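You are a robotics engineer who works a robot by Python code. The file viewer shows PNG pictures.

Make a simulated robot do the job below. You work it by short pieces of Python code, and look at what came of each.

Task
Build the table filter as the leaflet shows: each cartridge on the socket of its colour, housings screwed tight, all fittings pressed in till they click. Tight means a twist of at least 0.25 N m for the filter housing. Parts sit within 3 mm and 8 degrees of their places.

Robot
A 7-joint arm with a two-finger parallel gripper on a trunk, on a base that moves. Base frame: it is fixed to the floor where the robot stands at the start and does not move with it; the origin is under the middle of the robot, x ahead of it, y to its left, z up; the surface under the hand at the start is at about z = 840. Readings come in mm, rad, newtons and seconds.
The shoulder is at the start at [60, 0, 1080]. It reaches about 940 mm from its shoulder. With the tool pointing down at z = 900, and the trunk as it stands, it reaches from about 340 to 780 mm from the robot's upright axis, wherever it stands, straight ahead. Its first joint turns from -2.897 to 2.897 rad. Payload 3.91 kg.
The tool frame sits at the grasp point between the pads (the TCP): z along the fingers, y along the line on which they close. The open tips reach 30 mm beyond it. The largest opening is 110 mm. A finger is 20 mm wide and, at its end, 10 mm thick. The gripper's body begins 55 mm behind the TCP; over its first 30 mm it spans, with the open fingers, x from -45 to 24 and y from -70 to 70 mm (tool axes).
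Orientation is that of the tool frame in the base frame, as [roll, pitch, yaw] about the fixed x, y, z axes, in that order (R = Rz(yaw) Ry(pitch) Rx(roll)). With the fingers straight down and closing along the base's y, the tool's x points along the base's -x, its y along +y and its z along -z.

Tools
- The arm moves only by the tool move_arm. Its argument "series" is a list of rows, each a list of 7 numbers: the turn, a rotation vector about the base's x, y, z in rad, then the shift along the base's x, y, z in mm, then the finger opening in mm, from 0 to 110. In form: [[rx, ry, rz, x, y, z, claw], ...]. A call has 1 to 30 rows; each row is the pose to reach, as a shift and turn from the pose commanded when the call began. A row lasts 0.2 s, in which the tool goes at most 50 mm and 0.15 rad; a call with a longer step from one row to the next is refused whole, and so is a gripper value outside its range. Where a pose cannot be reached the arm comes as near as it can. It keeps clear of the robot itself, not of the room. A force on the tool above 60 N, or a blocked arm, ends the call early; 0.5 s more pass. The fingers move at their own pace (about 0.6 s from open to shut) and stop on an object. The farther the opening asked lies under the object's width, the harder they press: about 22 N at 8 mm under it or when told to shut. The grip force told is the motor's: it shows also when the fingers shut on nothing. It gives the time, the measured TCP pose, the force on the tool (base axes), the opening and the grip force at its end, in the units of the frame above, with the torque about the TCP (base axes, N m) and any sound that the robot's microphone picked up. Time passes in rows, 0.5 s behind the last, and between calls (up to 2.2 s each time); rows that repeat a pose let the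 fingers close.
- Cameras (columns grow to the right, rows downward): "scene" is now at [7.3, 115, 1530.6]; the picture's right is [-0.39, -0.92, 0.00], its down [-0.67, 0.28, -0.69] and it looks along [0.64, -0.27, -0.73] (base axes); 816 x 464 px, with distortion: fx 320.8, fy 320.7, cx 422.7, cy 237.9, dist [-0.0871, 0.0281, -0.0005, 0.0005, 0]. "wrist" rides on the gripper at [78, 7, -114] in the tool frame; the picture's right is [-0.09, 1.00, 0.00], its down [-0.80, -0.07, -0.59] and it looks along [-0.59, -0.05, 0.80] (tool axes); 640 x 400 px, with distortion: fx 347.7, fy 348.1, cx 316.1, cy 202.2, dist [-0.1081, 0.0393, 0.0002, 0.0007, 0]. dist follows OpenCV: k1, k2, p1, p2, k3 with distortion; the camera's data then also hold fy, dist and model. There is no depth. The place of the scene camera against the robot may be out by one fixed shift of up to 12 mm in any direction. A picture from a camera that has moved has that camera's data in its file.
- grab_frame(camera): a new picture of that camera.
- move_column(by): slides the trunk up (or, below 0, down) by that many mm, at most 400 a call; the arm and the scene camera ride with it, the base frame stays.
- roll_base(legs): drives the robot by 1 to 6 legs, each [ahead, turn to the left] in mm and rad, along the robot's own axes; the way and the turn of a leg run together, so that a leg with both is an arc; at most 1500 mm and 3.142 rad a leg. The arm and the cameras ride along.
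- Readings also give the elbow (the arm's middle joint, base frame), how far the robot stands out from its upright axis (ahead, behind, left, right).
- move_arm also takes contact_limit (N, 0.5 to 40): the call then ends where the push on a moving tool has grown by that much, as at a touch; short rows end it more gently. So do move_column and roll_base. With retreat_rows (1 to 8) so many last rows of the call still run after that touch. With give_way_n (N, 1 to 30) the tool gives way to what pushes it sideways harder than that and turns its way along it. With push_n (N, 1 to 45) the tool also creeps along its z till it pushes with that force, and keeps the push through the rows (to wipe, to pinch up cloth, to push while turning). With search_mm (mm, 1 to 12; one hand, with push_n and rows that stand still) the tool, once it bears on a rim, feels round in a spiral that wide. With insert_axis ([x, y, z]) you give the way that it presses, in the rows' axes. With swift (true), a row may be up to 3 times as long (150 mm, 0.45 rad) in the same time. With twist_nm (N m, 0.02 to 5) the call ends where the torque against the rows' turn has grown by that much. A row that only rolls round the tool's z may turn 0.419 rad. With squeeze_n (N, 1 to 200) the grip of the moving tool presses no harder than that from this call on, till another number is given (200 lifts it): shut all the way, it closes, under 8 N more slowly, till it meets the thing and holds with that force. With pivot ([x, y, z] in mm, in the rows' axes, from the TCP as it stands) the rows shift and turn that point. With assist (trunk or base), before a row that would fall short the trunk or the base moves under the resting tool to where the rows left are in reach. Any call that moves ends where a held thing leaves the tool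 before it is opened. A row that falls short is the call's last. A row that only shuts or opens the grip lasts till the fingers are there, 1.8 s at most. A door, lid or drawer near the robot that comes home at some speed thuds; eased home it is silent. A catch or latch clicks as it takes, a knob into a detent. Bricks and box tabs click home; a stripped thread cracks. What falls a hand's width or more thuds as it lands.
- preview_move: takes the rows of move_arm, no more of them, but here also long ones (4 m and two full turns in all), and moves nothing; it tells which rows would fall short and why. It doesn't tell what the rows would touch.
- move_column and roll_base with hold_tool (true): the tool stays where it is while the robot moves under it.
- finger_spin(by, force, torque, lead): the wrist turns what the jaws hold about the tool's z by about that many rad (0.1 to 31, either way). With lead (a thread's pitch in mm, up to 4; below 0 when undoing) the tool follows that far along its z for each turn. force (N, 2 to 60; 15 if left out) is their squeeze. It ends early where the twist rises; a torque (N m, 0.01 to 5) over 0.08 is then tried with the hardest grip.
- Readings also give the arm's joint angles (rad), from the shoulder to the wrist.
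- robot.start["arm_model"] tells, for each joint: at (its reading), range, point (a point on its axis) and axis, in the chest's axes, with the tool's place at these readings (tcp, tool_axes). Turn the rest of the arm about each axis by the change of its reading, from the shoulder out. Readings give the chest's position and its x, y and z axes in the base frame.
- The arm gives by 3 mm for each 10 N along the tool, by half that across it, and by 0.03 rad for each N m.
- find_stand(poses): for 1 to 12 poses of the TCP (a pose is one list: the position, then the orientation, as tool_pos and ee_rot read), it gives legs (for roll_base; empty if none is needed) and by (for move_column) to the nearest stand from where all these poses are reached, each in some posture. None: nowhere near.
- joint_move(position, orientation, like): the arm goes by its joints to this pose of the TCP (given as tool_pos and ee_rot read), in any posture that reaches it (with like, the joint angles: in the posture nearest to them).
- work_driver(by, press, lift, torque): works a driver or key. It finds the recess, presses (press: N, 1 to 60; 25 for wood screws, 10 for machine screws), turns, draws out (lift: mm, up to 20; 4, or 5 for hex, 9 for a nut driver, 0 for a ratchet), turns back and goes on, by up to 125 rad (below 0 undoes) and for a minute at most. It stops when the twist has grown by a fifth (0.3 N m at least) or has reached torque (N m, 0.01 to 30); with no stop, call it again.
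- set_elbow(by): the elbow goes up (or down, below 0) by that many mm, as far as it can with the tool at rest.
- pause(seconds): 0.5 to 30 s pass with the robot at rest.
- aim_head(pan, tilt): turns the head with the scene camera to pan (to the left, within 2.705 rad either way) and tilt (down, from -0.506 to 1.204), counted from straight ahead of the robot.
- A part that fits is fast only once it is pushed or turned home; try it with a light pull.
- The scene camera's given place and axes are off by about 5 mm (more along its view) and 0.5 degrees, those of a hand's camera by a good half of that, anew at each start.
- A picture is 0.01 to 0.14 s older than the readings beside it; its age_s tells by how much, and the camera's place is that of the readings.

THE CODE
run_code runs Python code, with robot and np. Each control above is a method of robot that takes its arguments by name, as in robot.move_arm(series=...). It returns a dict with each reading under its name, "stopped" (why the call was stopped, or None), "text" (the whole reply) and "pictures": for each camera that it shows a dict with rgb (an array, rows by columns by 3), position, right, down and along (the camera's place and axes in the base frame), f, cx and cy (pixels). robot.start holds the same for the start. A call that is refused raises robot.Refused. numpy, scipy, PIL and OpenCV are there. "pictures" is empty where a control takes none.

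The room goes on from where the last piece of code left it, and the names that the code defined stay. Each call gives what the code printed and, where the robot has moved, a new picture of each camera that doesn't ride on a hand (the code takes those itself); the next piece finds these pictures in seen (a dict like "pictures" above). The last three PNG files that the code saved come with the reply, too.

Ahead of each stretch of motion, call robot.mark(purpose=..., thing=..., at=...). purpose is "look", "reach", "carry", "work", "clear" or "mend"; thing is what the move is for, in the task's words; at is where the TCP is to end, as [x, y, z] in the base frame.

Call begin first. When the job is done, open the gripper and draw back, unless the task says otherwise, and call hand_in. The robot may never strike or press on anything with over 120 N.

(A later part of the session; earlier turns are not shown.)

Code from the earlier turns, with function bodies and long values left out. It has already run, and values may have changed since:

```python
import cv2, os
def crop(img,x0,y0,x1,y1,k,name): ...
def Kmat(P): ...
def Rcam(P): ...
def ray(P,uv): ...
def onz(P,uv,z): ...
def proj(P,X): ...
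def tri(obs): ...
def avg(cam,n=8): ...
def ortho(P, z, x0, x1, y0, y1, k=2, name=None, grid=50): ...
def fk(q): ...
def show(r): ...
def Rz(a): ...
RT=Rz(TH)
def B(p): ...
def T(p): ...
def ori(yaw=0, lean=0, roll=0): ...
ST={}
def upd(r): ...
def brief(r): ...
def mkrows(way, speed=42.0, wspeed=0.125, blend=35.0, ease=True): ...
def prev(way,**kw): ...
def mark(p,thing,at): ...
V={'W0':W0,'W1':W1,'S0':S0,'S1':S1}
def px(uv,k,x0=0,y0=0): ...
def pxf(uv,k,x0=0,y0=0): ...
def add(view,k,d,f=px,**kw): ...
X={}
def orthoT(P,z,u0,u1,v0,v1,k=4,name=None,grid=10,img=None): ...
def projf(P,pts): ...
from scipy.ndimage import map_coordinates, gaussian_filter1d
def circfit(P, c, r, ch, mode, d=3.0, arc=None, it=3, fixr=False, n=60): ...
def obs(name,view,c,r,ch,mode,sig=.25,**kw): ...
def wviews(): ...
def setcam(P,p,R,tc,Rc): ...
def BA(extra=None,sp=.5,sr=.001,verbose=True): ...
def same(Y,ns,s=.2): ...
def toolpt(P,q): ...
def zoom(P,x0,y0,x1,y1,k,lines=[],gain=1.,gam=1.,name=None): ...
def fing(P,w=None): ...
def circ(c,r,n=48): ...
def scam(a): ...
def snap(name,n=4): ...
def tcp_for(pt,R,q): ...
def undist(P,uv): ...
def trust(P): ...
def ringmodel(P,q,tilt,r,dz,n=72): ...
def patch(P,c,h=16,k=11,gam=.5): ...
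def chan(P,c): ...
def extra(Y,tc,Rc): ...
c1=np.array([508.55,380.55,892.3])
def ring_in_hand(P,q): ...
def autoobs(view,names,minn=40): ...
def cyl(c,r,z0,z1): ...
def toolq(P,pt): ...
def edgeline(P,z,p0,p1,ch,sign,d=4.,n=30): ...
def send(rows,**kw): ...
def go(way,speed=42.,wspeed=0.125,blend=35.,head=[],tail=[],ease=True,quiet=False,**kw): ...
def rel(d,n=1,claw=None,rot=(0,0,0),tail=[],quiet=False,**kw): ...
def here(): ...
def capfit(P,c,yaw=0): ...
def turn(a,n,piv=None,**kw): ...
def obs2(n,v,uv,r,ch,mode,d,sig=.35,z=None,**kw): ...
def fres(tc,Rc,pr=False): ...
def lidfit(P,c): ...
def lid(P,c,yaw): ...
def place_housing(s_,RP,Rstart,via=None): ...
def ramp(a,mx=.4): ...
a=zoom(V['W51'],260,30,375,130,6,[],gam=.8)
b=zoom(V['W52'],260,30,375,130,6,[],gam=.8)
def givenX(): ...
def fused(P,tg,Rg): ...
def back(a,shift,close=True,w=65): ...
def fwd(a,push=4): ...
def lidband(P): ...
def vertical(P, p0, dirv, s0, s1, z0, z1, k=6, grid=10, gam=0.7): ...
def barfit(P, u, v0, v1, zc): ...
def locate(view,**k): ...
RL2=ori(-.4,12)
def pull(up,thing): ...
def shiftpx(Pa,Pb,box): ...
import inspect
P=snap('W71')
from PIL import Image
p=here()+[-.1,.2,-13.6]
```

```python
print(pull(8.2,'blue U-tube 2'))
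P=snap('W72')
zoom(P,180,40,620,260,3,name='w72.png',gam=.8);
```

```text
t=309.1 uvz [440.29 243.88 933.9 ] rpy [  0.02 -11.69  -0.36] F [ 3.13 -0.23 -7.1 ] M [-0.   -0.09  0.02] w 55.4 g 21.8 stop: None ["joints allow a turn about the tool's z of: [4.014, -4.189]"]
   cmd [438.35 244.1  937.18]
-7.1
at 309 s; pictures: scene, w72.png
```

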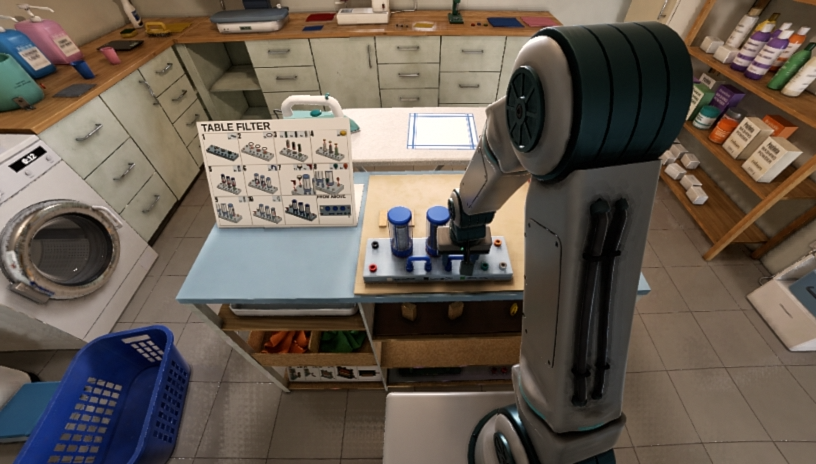

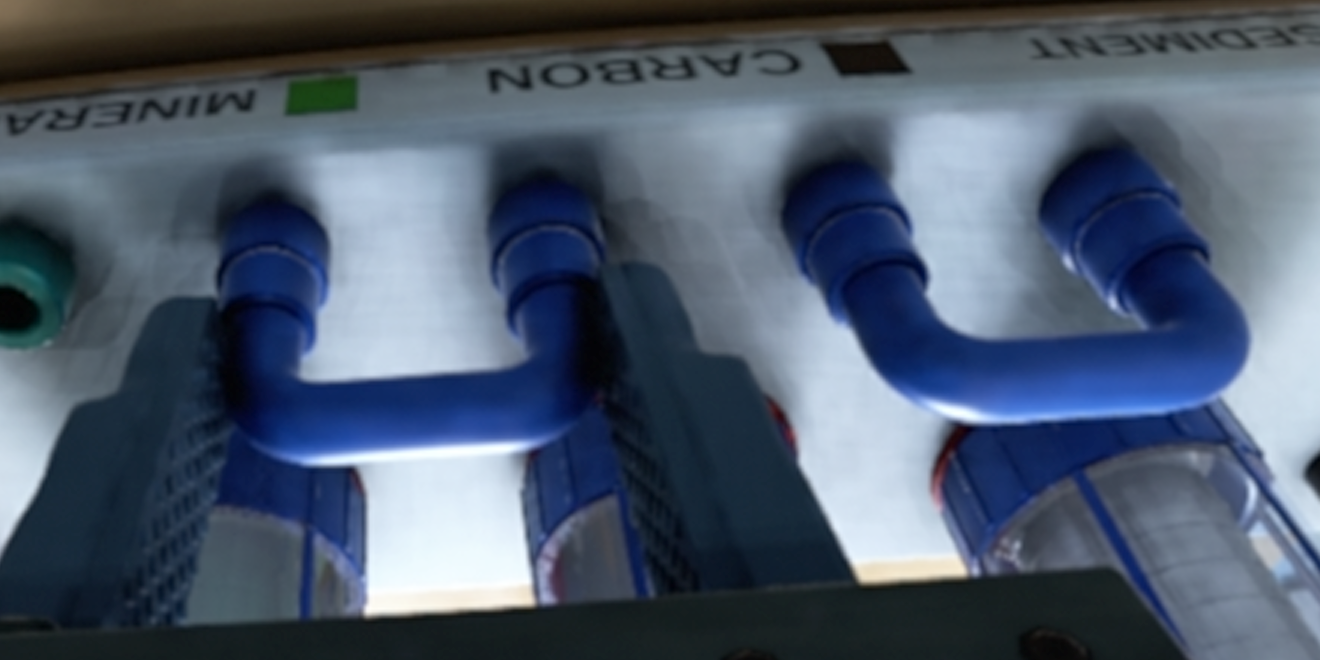

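```python
ims=[]
for n in ['W0','W1','W2','W24','W27','W28','W35','W38','W39','W43','W45','W46','W47','W63','W68','W70']:
    P=V[n]; print(n,T(P['fp']) if 'fp' in P else None)
    im=np.ascontiguousarray(np.clip(P['rgb'],0,255).astype(np.uint8)).copy(); im=cv2.resize(im,(480,300)); cv2.putText(im,n,(5,20),0,.7,(255,0,255),2); ims.append(im)
Image.fromarray(np.vstack([np.hstack(ims[i:i+4]) for i in range(0,16,4)])).save('sheet.png')
print(list(V.keys()))
```

```text
W0 [ 410.35  -35.04 1108.68]
W1 [ 472.03   13.24 1108.89]
W2 [ 508.97  270.85 1085.12]
W24 [506.98 287.99 998.26]
W27 [508.05 198.82 995.88]
W28 [505.84 201.25 971.03]
W35 [656.31 -23.42 882.39]
W38 [ 419.42 -172.29  881.67]
W39 [ 507.3   201.89 1026.33]
W43 [ 506.22  200.44 1014.72]
W45 [ 510.18  201.59 1007.01]
W46 [ 508.71  201.72 1004.3 ]
W47 [508.12 200.94 995.09]
W63 [428.8   11.05 939.44]
W68 [427.64 -98.11 939.18]
W70 [439.32 243.62 951.31]
['W0', 'W1', 'S0', 'S1', 'W2', 'W3', 'S2', 'W4', 'W5', 'W6', 'W7', 'W8', 'W9', 'W10', 'W11', 'W12', 'W13', 'W14', 'W15', 'W16', 'W17', 'W18', 'W19', 'W20', 'W21', 'W22', 'W23', 'W24', 'W25', 'W26', 'W27', 'W28', 'W29', 'W30', 'W31', 'W32', 'W33', 'W34', 'W35', 'W36', 'W37', 'W38', 'W39', 'W40', 'W41', 'W42', 'W43', 'W44', 'W45', 'W46', 'W47', 'W48', 'W49', 'W50', 'W51', 'W52', 'W53', 'W54', 'W55', 'W56', 'W57', 'W58', 'W59', 'W60', 'W61', 'W62', 'W63', 'W64', 'W65', 'W66', 'W67', 'W68', 'W69', 'W70', 'W71', 'W72']
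at 309 s; pictures: sheet.png
```

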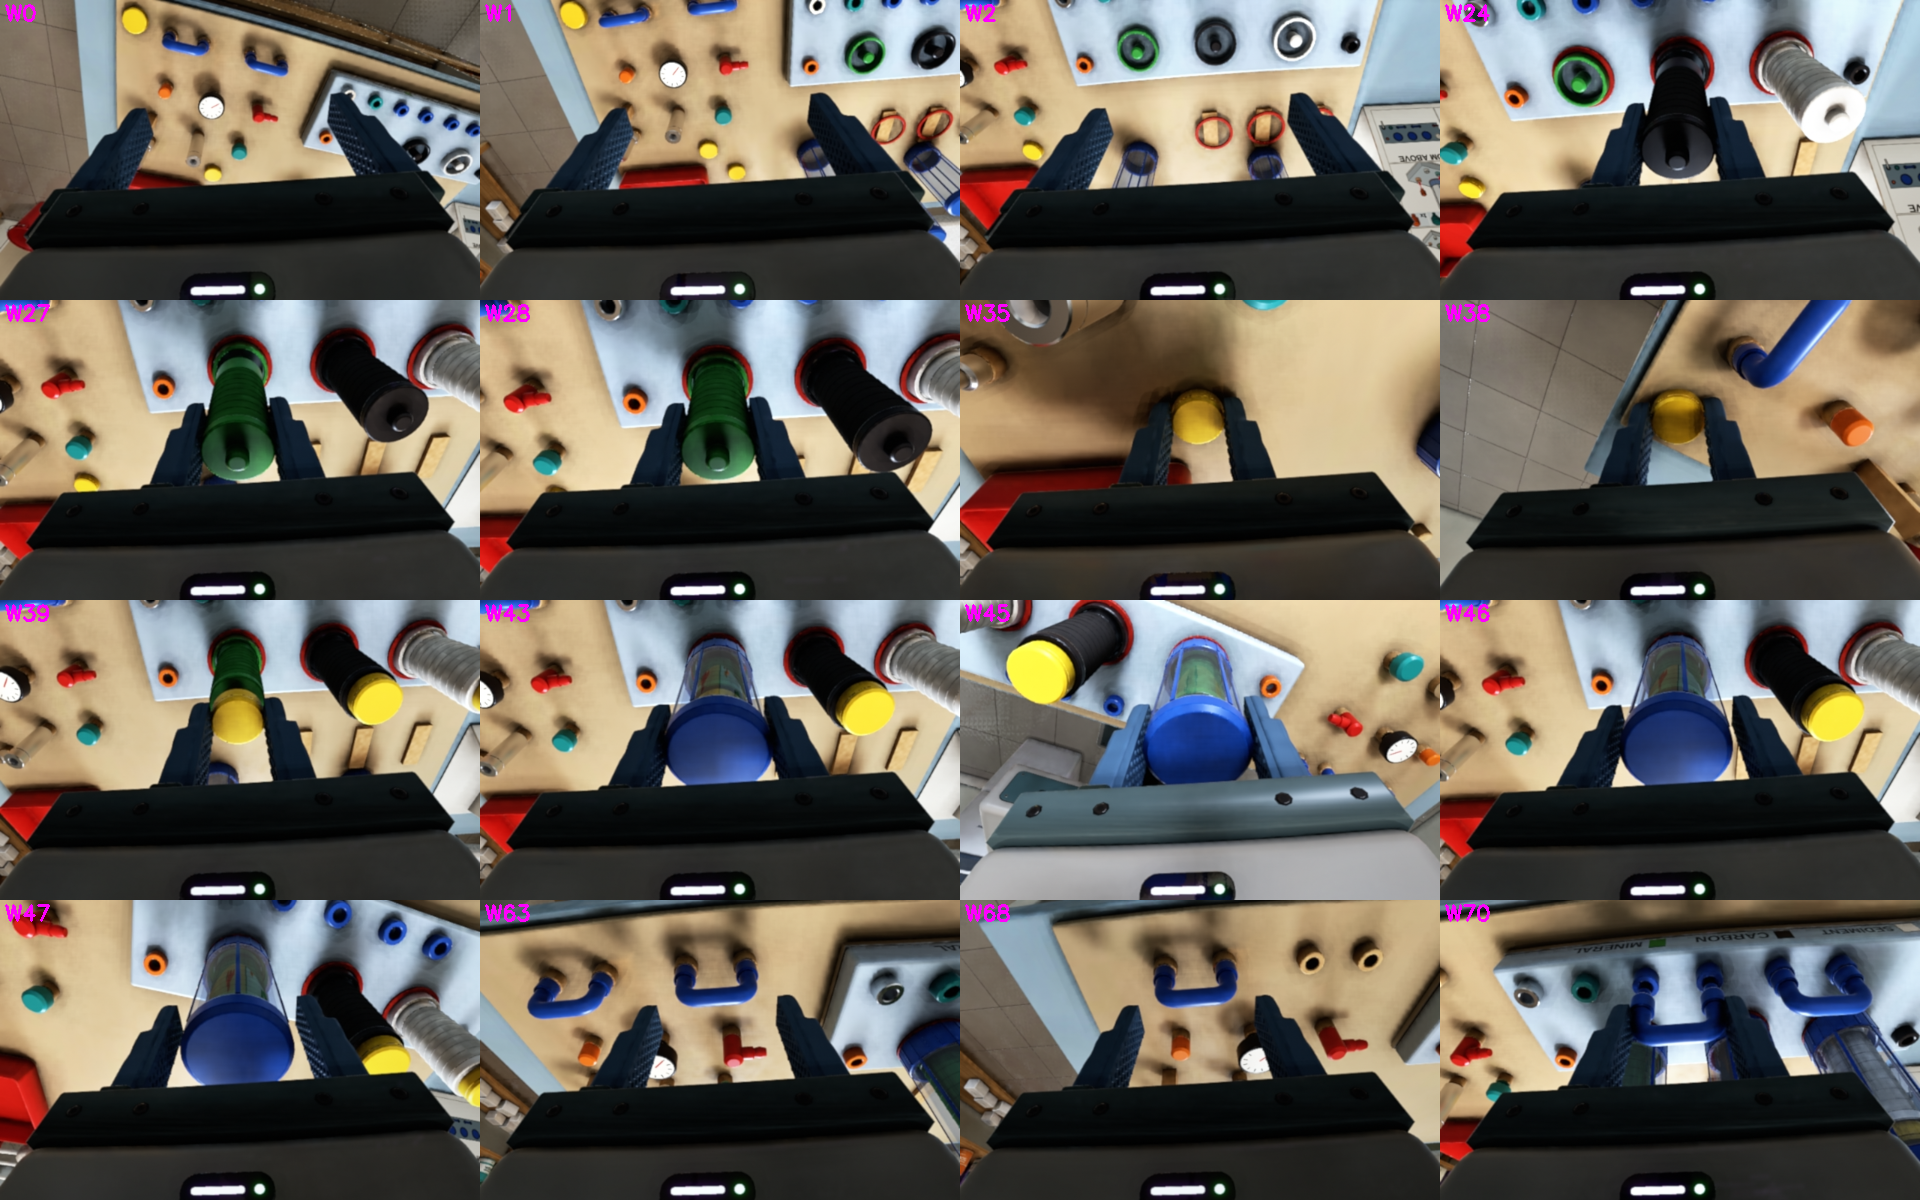

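```python
rows=[]
for nm,c in [('gauge',(507.6,-50.3)),('elbow',(508,20))]:
    ims=[]
    for n in ['W1','W2','W43','W45','W63','W68','W71']:
        P=V[n]; cp=T(P['position']); d=np.array(c)-cp[:2]; d/=np.linalg.norm(d); s=np.array([-d[1],d[0]])
        im=vertical(P,np.array(c),s,-25,25,845,905,k=5); cv2.putText(im,n,(5,290),0,.6,(0,255,255),2); ims.append(im)
        print(nm,n,cp.round(0),'elev',np.degrees(np.arctan2(cp[2]-880,np.linalg.norm(np.array(c)-cp[:2]))).round(0))
    rows.append(np.hstack(ims))
Image.fromarray(np.vstack(rows)).save('parts.png')
```

```text
gauge W1 [ 396.   22. 1223.] elev 69.0
gauge W2 [ 433.  278. 1199.] elev 43.0
gauge W43 [ 430.  207. 1129.] elev 43.0
gauge W45 [ 581.  228. 1122.] elev 40.0
gauge W63 [ 331.   18. 1036.] elev 39.0
gauge W68 [ 330.  -91. 1036.] elev 40.0
gauge W71 [ 341.  251. 1048.] elev 26.0
elbow W1 [ 396.   22. 1223.] elev 72.0
elbow W2 [ 433.  278. 1199.] elev 50.0
elbow W43 [ 430.  207. 1129.] elev 51.0
elbow W45 [ 581.  228. 1122.] elev 48.0
elbow W63 [ 331.   18. 1036.] elev 41.0
elbow W68 [ 330.  -91. 1036.] elev 37.0
elbow W71 [ 341.  251. 1048.] elev 30.0
at 309 s; pictures: parts.png
```

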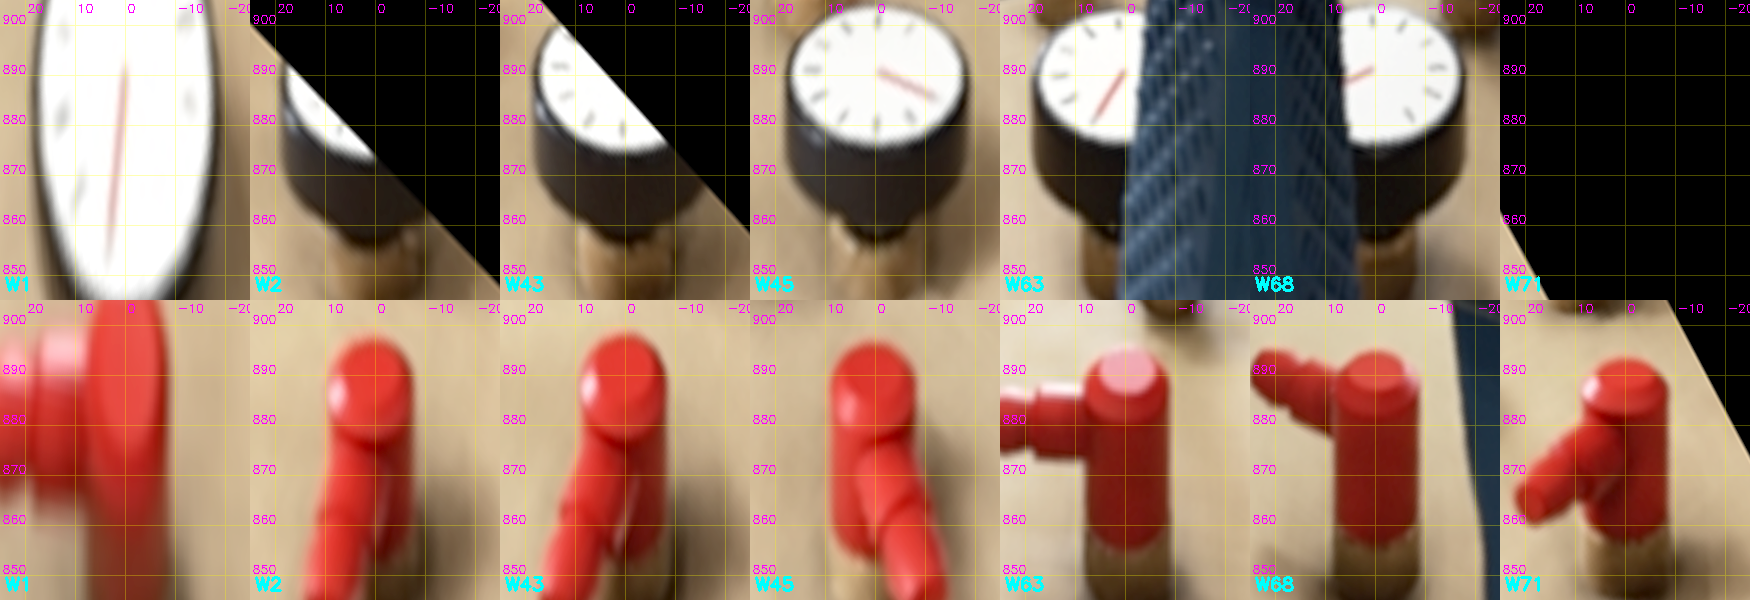

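```python
RG=ori(-90,10)
gp=np.array([507.6,-50.3,883.]); qG=np.array([-1.3,0,22.])
pre=tcp_for(gp,RG,qG)+[0,0,22]; print(pre)
p0=here()
way=[(p0+[-8,0,50],RL2,68,25),(np.array([425,120,990.]),ori(-28,11),62,50),(np.array([480,0,965.]),ori(-72,10),54,40),(pre+[0,0,16],RG,52,12),(pre,RG,52)]
ST['claw']=68
print(prev(way))
rows=mkrows(way,42,.14); print(len(rows))
ST['claw']=0
```

```text
[507.6  -45.2  926.44]
16 every row is in reach
None
15
at 309 s; pictures: scene
```

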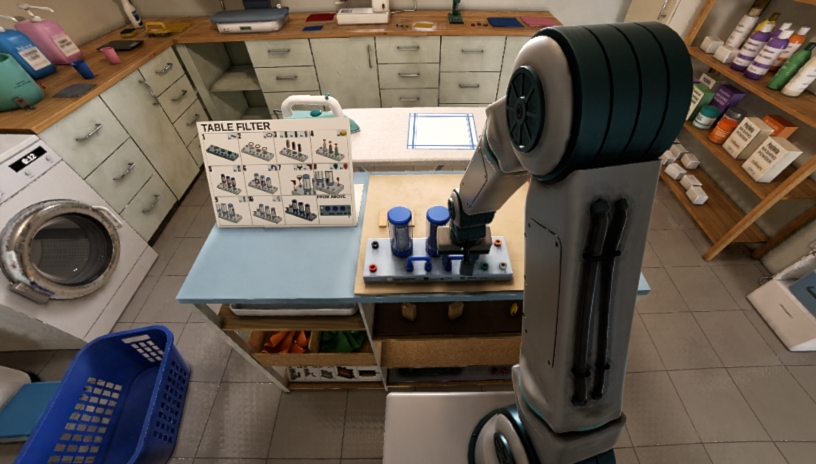

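```python
mark('reach','pressure gauge',pre)
r=go(way,head=[68],wspeed=.135)
P=snap('W73')
c,rr,sg,n=circfit(P,[507.6,-50.3,890.8],16.8,'lum','down',d=3); print(c,rr,sg,n)
zoom(P,0,0,640,400,2,lines=[circ(c,rr)],name='w73.png',gam=.8);
```

```text
t=314.1 uvz [507.35 -43.6  925.3 ] rpy [ -0.09  -9.85 -89.85] F [-0.19 -1.01  0.1 ] M [-0.04 -0.   -0.01] w 52.6 g 0.0 stop: None ["joints allow a turn about the tool's z of: [2.618, -4.887]"]
   cmd [507.6  -45.2  926.44]
[507.54 -49.05 890.8 ] 16.618079951576878 0.07380068673052032 60
at 314 s; pictures: scene, w73.png
```

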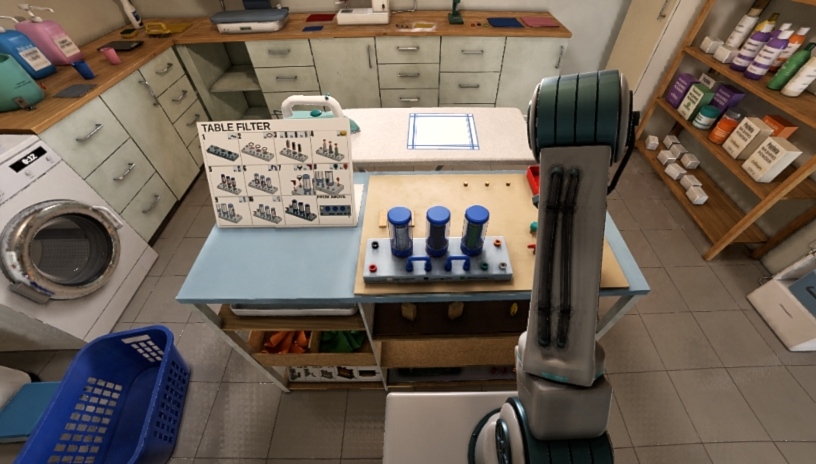

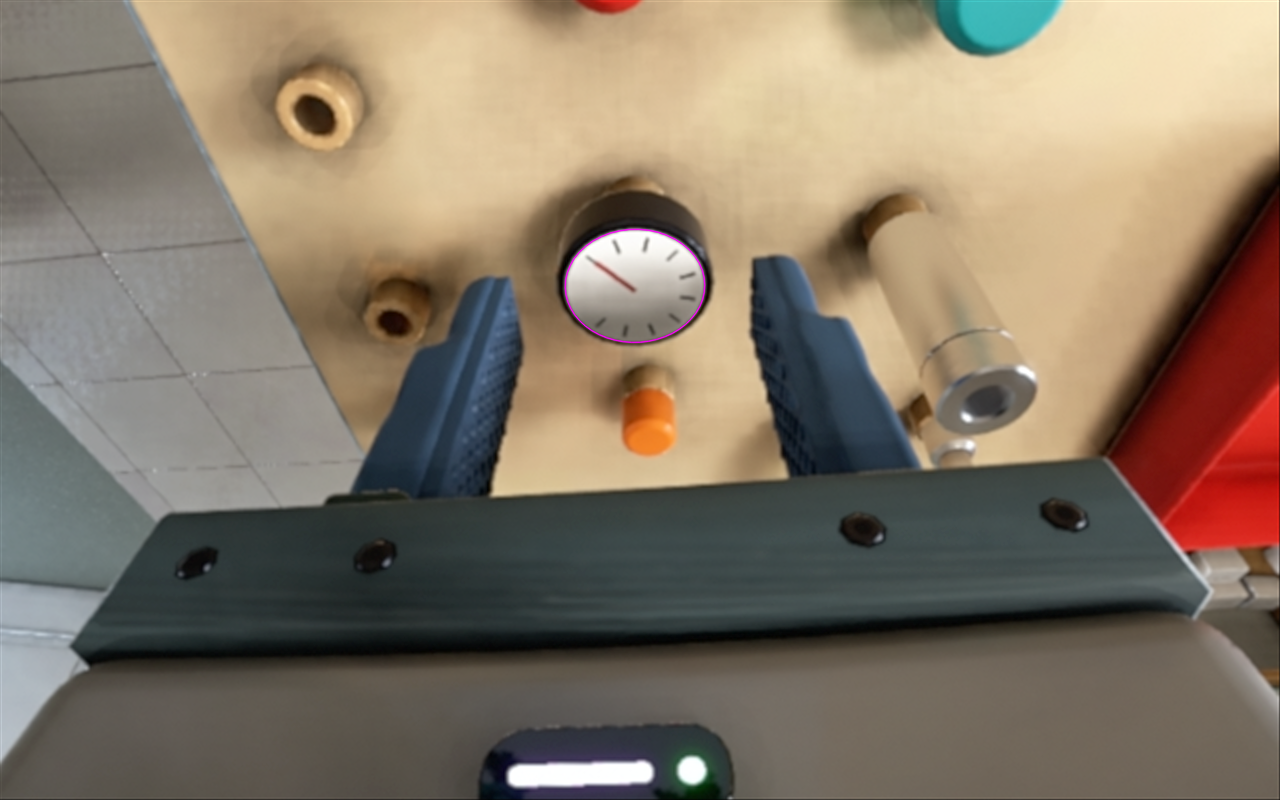

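```python
gp=np.array([507.5,-49.9,883.]); pg=tcp_for(gp,RG,qG)+[0.1,-.4,0.3]
mark('reach','pressure gauge',pg)
r=go([(pg,RG,44)],speed=14,tail=[0,0])
P=snap('W74')
c,rr,sg,n=circfit(P,[507.5,-49.6,890.8],16.7,'lum','down',d=2.5); print(c,rr,sg,n)
zoom(P,200,60,440,260,4,lines=[circ(c,rr)],name='w74.png',gam=.8);
for n in ['W0','W1','W45','W73','W74']:
    for z in (889.8,890.8,891.8):
        c,rr,sg,k=circfit(V[n],[507.5,-49.8,z],16.7,'lum','down',d=2.5); print(n,c,round(rr,2),round(sg,2),k)
```

```text
t=316.0 uvz [507.98 -43.6  903.5 ] rpy [ -0.09  -9.85 -89.85] F [0.41 0.03 0.  ] M [ 0.    0.   -0.01] w 36.8 g 22.2 stop: None ['mean force: [0.12, -0.15, 0.51]', "joints allow a turn about the tool's z of: [2.618, -4.887]"]
   cmd [507.6  -45.2  904.74]
[508.   -48.92 890.8 ] 16.49738600988465 0.04484349740247537 60
W0 [508.07 -50.31 889.8 ] 16.95 0.1 60
W0 [507.56 -50.32 890.8 ] 16.9 0.1 60
W0 [507.04 -50.33 891.8 ] 16.85 0.1 60
W1 [508.1  -50.63 889.8 ] 16.92 0.1 60
W1 [507.76 -50.41 890.8 ] 16.87 0.09 60
W1 [507.43 -50.19 891.8 ] 16.82 0.09 60
W45 [507.01 -51.34 889.8 ] 16.88 0.12 60
W45 [507.33 -50.14 890.8 ] 16.8 0.12 60
W45 [507.65 -48.93 891.8 ] 16.73 0.12 60
W73 [507.49 -49.8  889.8 ] 16.75 0.07 60
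W73 [507.54 -49.05 890.8 ] 16.62 0.07 60
W73 [507.58 -48.3  891.8 ] 16.5 0.07 60
W74 [507.94 -49.81 889.8 ] 16.64 0.04 60
W74 [508.   -48.92 890.8 ] 16.5 0.04 60
W74 [508.06 -48.04 891.8 ] 16.35 0.04 60
at 316 s; pictures: scene, w74.png
```

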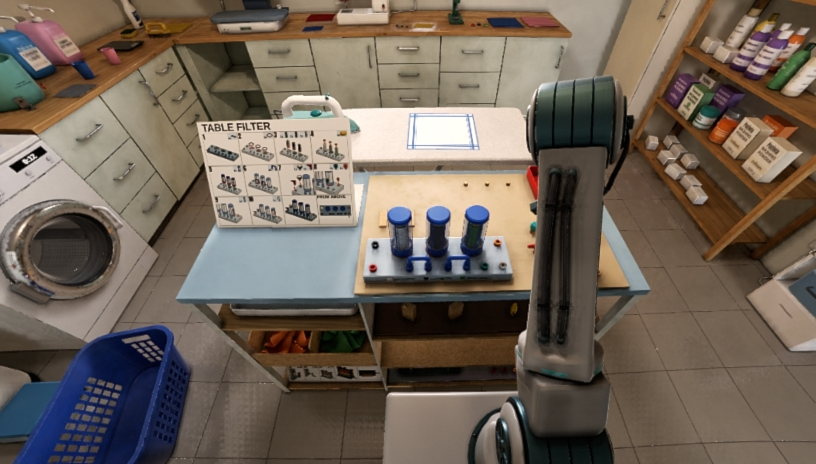

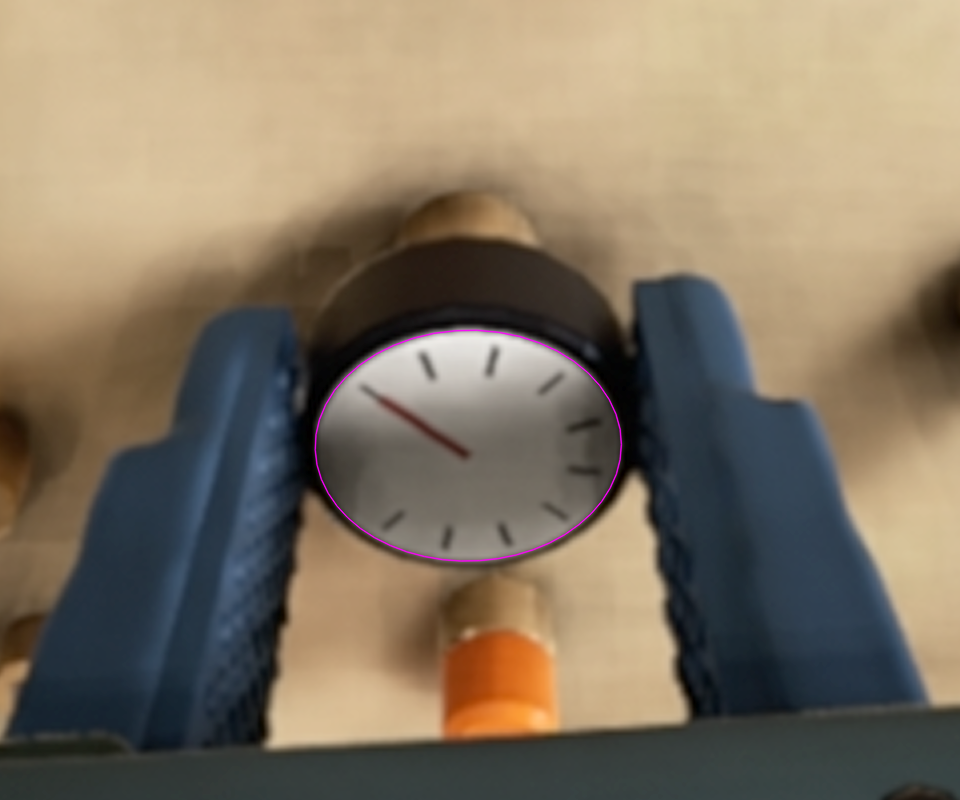

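```python
qF=toolq(V['W74'],np.array([507.95,-49.7,889.9])); print(qF)
RG2=ori(-90.3,10)
face=np.array([*X['pK'][:2],892.1+29+10+7.])
hv=tcp_for(face,RG2,qF); print(hv, X['pK'])
p0=here()
way=[(p0+[0,0,75],RG,0,45),(np.array([512,95,1088.]),RG,0,70),(np.array([hv[0],hv[1]+2,1088.]),RG2,0,42),(hv,RG2,0)]
print(prev(way))
mark('carry','pressure gauge',hv)
r=go(way,speed=42)
P=snap('W75')
zoom(P,0,0,640,400,2,lines=[circ(X['pK'],5),circ(X['pK'],9.2),circ(X['pR'],5),circ(toolpt(P,qF),16.63)],name='w75.png',gam=.7);
```

```text
[-3.17  0.08 14.84]
[521.11 456.36 952.16] [521.15 450.66 892.06]
20 every row is in reach
None
t=320.4 uvz [519.25 456.11 951.9 ] rpy [ -0.09  -9.85 -89.85] F [ 0.16  0.47 -0.4 ] M [-0.02  0.02  0.03] w 36.8 g 22.0 stop: None ["joints allow a turn about the tool's z of: [1.571, -5.76]"]
   cmd [521.11 456.36 952.16]
at 320 s; pictures: scene, w75.png
```

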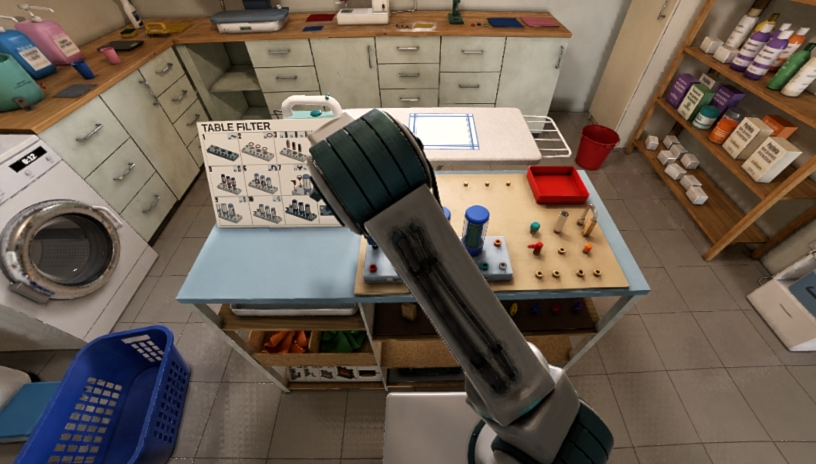

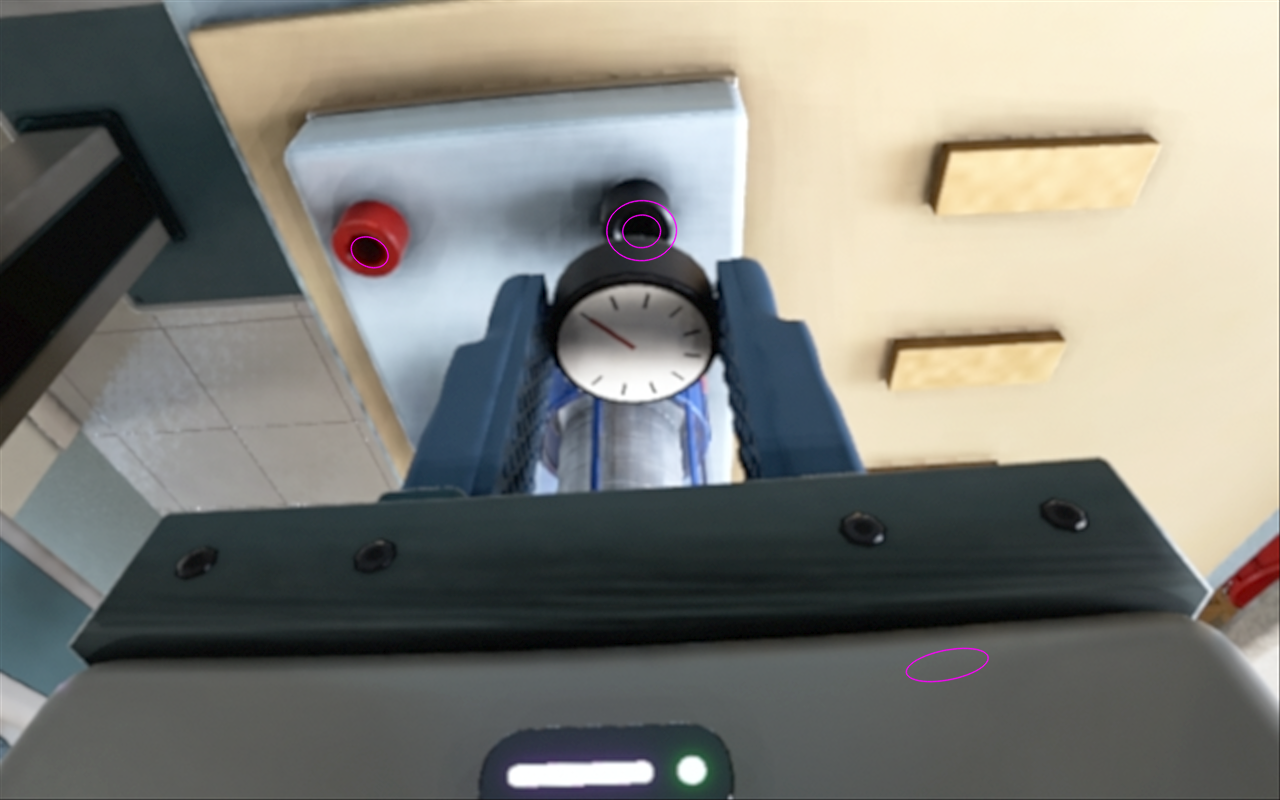

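```python
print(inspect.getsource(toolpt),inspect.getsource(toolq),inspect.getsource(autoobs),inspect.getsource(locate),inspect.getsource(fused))
P=V['W75']; print(T(P['fp']))
f=T(toolpt(P,qF)); print(f)
c,rr,sg,n=circfit(P,f,16.63,'lum','down',d=2.5); print('face',c,rr,sg,n)
c1,r1,sg,n=circfit(P,X['pR'],5,'R','up',d=2.); print('pR',c1,r1,sg,n)
c2,r2,sg,n=circfit(P,X['pK']+[-1,0,0],4.8,'log','up',d=2.,arc=(-20,200)); print('pK',c2,r2,sg,n)
a=zoom(P,280,70,360,150,8,lines=[circ(c2,r2),circ(c2,9.2),circ(c2-[0,0,13],9.2)],gam=.45)
b=zoom(P,280,70,360,150,8,gam=.45)
d=zoom(P,145,80,225,160,8,lines=[circ(c1,r1),circ(c1,9.2),circ(c1-[0,0,13],9.2)],gam=.7)
Image.fromarray(np.hstack([a,b,d])).save('z.png')
```

```text
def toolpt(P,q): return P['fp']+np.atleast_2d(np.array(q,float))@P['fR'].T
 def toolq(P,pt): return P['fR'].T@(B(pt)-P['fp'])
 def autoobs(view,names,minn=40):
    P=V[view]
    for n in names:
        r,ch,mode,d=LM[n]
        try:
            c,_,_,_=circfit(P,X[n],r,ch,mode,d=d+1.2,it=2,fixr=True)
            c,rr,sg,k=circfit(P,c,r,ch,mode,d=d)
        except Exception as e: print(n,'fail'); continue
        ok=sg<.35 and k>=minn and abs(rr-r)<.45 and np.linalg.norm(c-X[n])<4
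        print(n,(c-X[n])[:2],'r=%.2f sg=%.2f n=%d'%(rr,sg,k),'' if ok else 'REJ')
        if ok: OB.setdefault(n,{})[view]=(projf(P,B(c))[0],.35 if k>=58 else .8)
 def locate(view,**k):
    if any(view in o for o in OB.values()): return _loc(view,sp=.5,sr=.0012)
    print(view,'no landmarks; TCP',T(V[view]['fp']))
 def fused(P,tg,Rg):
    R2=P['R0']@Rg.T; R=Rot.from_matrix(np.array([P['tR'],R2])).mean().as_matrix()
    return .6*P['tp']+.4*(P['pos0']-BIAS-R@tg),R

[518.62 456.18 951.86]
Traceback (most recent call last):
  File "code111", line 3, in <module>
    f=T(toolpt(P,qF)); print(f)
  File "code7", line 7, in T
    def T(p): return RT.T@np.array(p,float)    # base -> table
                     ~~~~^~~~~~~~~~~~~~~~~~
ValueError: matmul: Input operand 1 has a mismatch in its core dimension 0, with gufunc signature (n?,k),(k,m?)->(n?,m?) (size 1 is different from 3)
at 320 s; pictures: none, as the robot has not moved
```

```python
tp=lambda P,q:T(toolpt(P,q)[0])
P=V['W75']
f=tp(P,qF); print(f)
c,rr,sg,n=circfit(P,f,16.63,'lum','down',d=2.5); print('face',c,rr,sg,n)
c1,r1,sg,n=circfit(P,X['pR'],5,'R','up',d=2.); print('pR',c1,r1,sg,n)
c2,r2,sg,n=circfit(P,X['pK']+[-1,0,0],4.8,'log','up',d=2.,arc=(-20,200)); print('pK',c2,r2,sg,n)
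a=zoom(P,280,70,360,150,8,lines=[circ(c2,r2),circ(c2,9.2),circ(c2-[0,0,13],9.2)],gam=.45)
b=zoom(P,280,70,360,150,8,gam=.45)
d=zoom(P,145,80,225,160,8,lines=[circ(c1,r1),circ(c1,9.2),circ(c1-[0,0,13],9.2)],gam=.7)
Image.fromarray(np.hstack([a,b,d])).save('z.png')
```

```text
[518.68 450.52 937.78]
face [518.67 450.37 937.78] 16.70824540207827 0.0882916104884932 56
pR [446.16 452.22 892.01] 4.96069743497322 0.0751126927714486 60
pK [520.23 452.01 892.06] 4.677840124607668 0.23185870259844107 60
at 320 s; pictures: z.png
```

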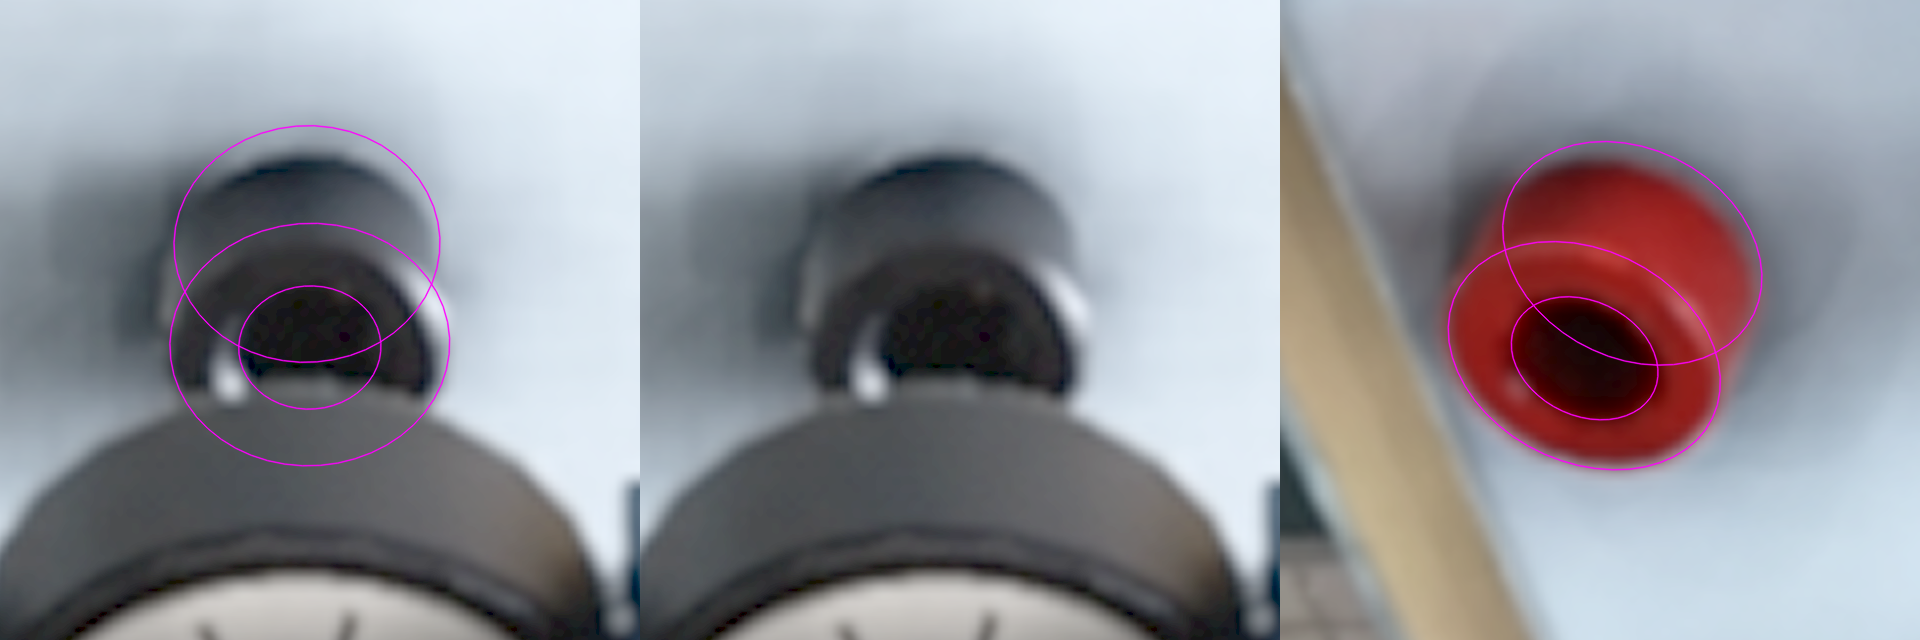

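```python
p=here()+[.6,.7,-13.3]
mark('carry','pressure gauge',p)
r=go([(here()+[.6,.7,-4],RG2,0,2),(p,RG2,0)],speed=3,contact_limit=5,tail=[0])
P=snap('W76')
f=tp(P,qF); c,rr,sg,n=circfit(P,f,16.63,'lum','down',d=2.5); print('face',f,c,rr,sg,n)
c1,r1,sg,n=circfit(P,X['pR'],5,'R','up',d=2.); print('pR',c1,r1,sg,n, 'face in landmark frame',c-c1+X['pR'])
zoom(P,200,60,440,260,4,name='z.png',gam=.7);
```

```text
t=322.2 uvz [521.69 458.6  938.6 ] rpy [ -0.21  -9.85 -89.85] F [-0.25 -0.82 -0.5 ] M [-0.03  0.04  0.02] w 36.8 g 22.4 stop: None ["joints allow a turn about the tool's z of: [1.571, -5.76]"]
   cmd [521.71 457.06 938.86]
face [521.77 451.78 924.28] [521.75 451.61 924.28] 16.713321656355536 0.08848053010159361 57
pR [447.19 452.65 892.01] 5.166045982644578 0.14897941168047277 60 face in landmark frame [521.33 450.35 924.28]
at 322 s; pictures: scene, z.png
```

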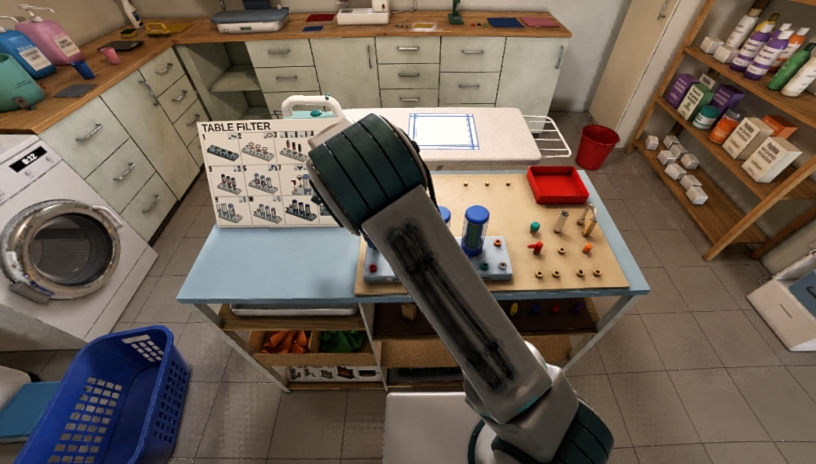

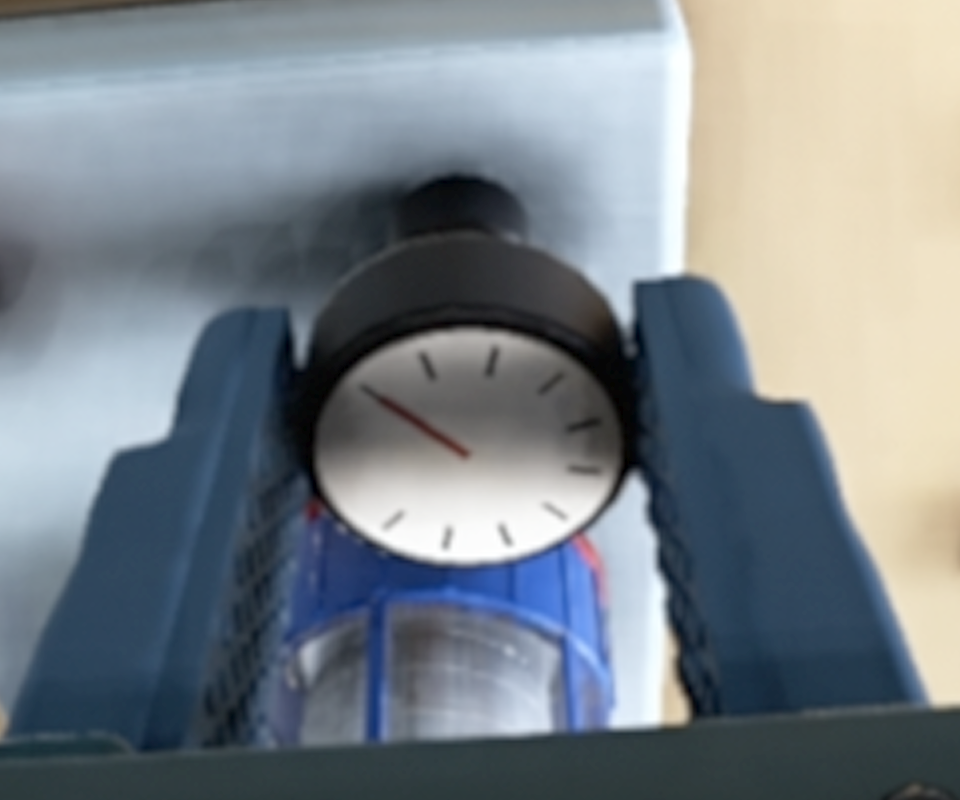

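```python
mark('work','pressure gauge',here()+[0,0,-9])
r=rel([0,-.2,-9],5,tail=[0])
```

```text
t=323.5 uvz [519.75 456.49 934.9 ] rpy [ -0.09  -9.85 -89.85] F [-4.02 -0.91  9.8 ] M [-0.05  0.06  0.  ] w 36.8 g 22.2 stop: None ["joints allow a turn about the tool's z of: [1.571, -5.76]", 'heard: snap']
   cmd [521.71 456.86 929.86]
at 324 s; pictures: scene
```

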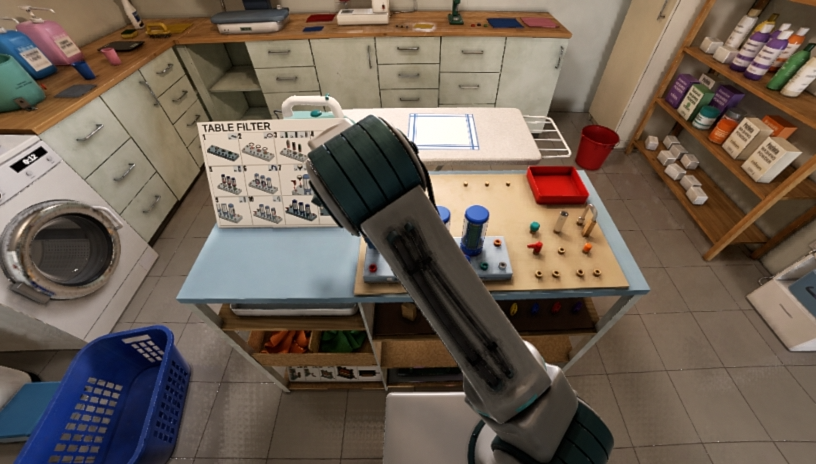

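```python
print(pull(7.2,'pressure gauge'))
# silhouette centre line of an upright cylinder, from several views
def sil(P,c,z0,z1,ch,r,sign=1,d=3.,sides=(1,1)):
    I=chan(P,ch); cp=T(P['position']); dv=np.array(c[:2])-cp[:2]; dv/=np.linalg.norm(dv); s=np.array([-dv[1],dv[0]])
    zs=np.linspace(z0,z1,15); out=[]
    for sd in (1,-1):
        ts=np.linspace(r-d,r+d,61)
        pts=np.array([[[*(np.array(c[:2])+sd*t*s),z] for t in ts] for z in zs]); uv=projf(P,pts.reshape(-1,3)@RT.T)
        val=map_coordinates(I,[uv[:,1],uv[:,0]],order=3,mode='nearest').reshape(len(zs),-1).mean(0)
        g=-sign*gaussian_filter1d(val,1.5,order=1,mode='nearest'); wg=np.clip(g-.5*g.max(),0,None); out.append((wg*ts).sum()/wg.sum())
    return s,(out[0]-out[1])/2,(out[0]+out[1])/2
ims=[]
for n in ['W0','W1','W2','W43','W45','W47','W63','W68','W71']:
    P=V[n]; ims.append(patch(P,np.array([508.,20.5,880]),30,6) if False else None)
```

```text
t=324.4 uvz [519.75 456.49 934.9 ] rpy [ -0.21  -9.85 -89.85] F [-1.68  0.29 -6.6 ] M [ 0.04 -0.07  0.  ] w 36.8 g 21.7 stop: None ["joints allow a turn about the tool's z of: [1.571, -5.76]"]
   cmd [521.71 456.86 937.06]
-6.6
(P, c, h=16, k=11, gam=0.5)
at 324 s; pictures: scene
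```

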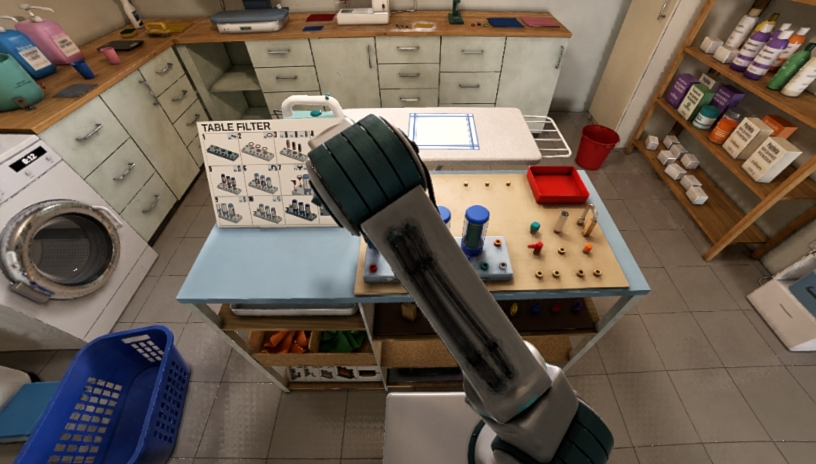

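```python
ep=np.array([508.6,20.1,881.]); qE=np.array([-1.3,0,18.])
pre=tcp_for(ep,RG,qE)+[0,0,26]; print(pre)
p0=here()
way=[(np.array([p0[0],p0[1]+3,1066.]),RG,50,42),(np.array([pre[0],pre[1]+30,1066.]),RG,36,90),(pre+[0,0,20],RG,32,15),(pre,RG,32)]
ST['claw']=50; prev(way); ST['claw']=0
mark('reach','red elbow',pre)
r=go(way,head=[50])
P=snap('W77')
zoom(P,0,0,640,400,2,lines=cyl(ep,8.5,861.5,888)+[circ([*ep[:2],890.7],5.5)],name='w77.png',gam=.8);
```

```text
[508.6   24.51 924.5 ]
18 every row is in reach
t=329.5 uvz [509.7   26.06 923.5 ] rpy [  0.03  -9.97 -89.85] F [-0.25 -0.19 -0.4 ] M [ 0.    0.   -0.01] w 32.7 g 0.0 stop: None ["joints allow a turn about the tool's z of: [2.618, -5.061]"]
   cmd [508.6   24.51 924.5 ]
at 330 s; pictures: scene, w77.png
```

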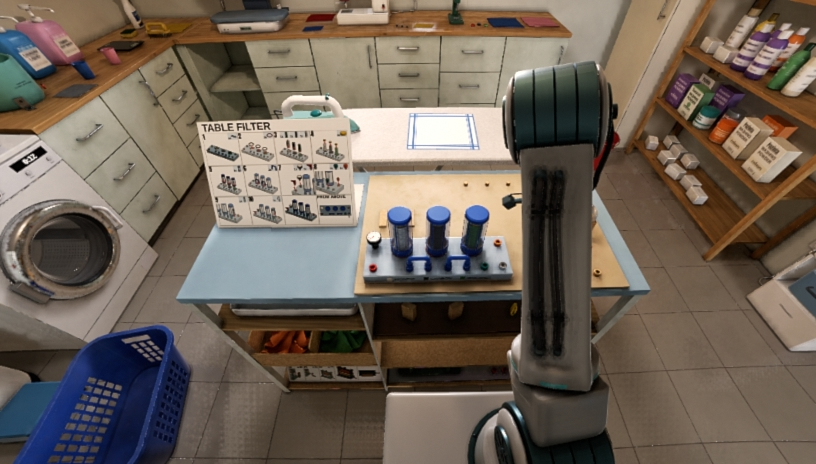

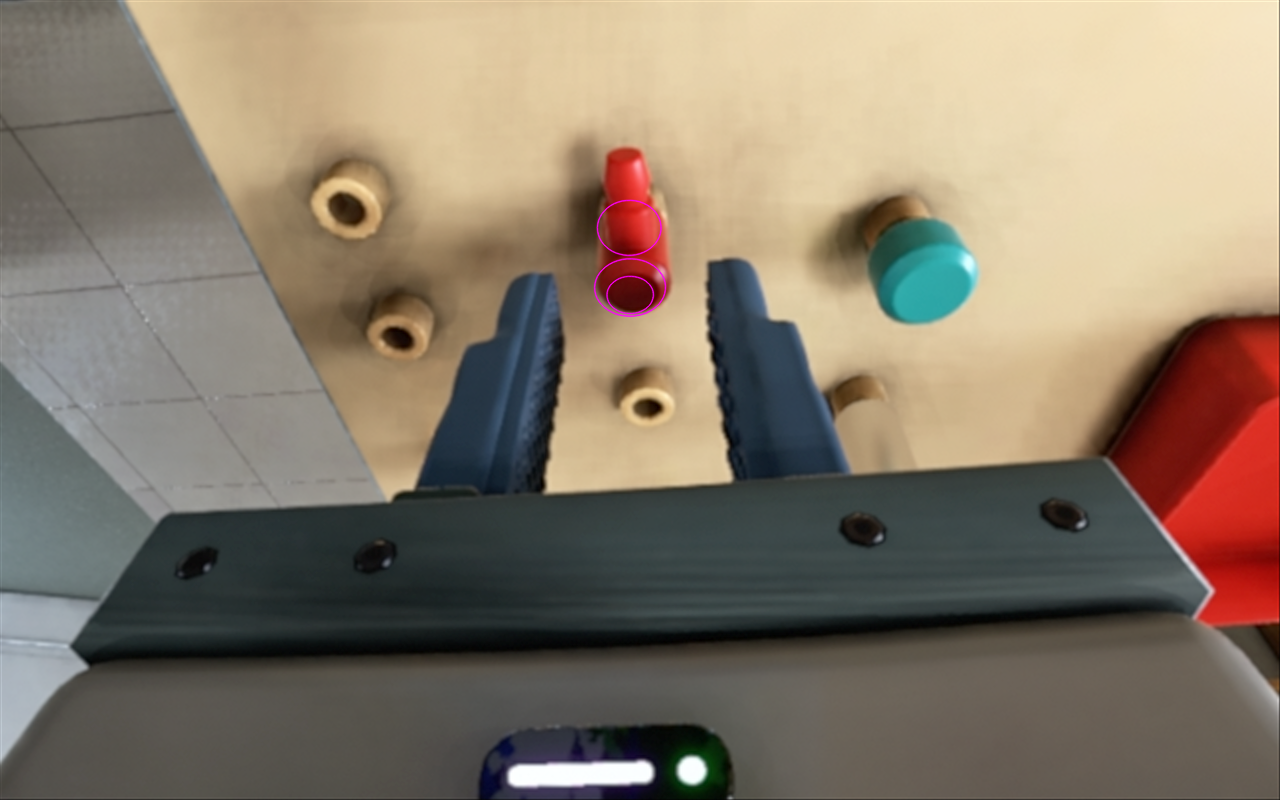

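```python
pg=here()+[0,-.2,-26]
mark('reach','red elbow',pg)
r=go([(pg,RG,25)],speed=14,tail=[0,0])
P=snap('W78'); print(T(P['fp']), T(V['W77']['fp']))
ims=[]
for n in ['W77','W78']:
    P=V[n]
    ims.append(zoom(P,270,65,365,205,7,lines=[],gam=.6))
Image.fromarray(np.hstack(ims)).save('z.png')
```

```text
t=331.4 uvz [509.44  24.6  898.4 ] rpy [ -0.09  -9.97 -89.85] F [ 0.63 -0.    0.4 ] M [0.02 0.01 0.  ] w 16.8 g 21.6 stop: None ['mean force: [0.11, -0.57, 0.26]', "joints allow a turn about the tool's z of: [2.618, -5.061]"]
   cmd [508.6   24.31 898.5 ]
[508.71  24.63 898.37] [509.29  25.95 923.59]
at 331 s; pictures: scene, z.png
```

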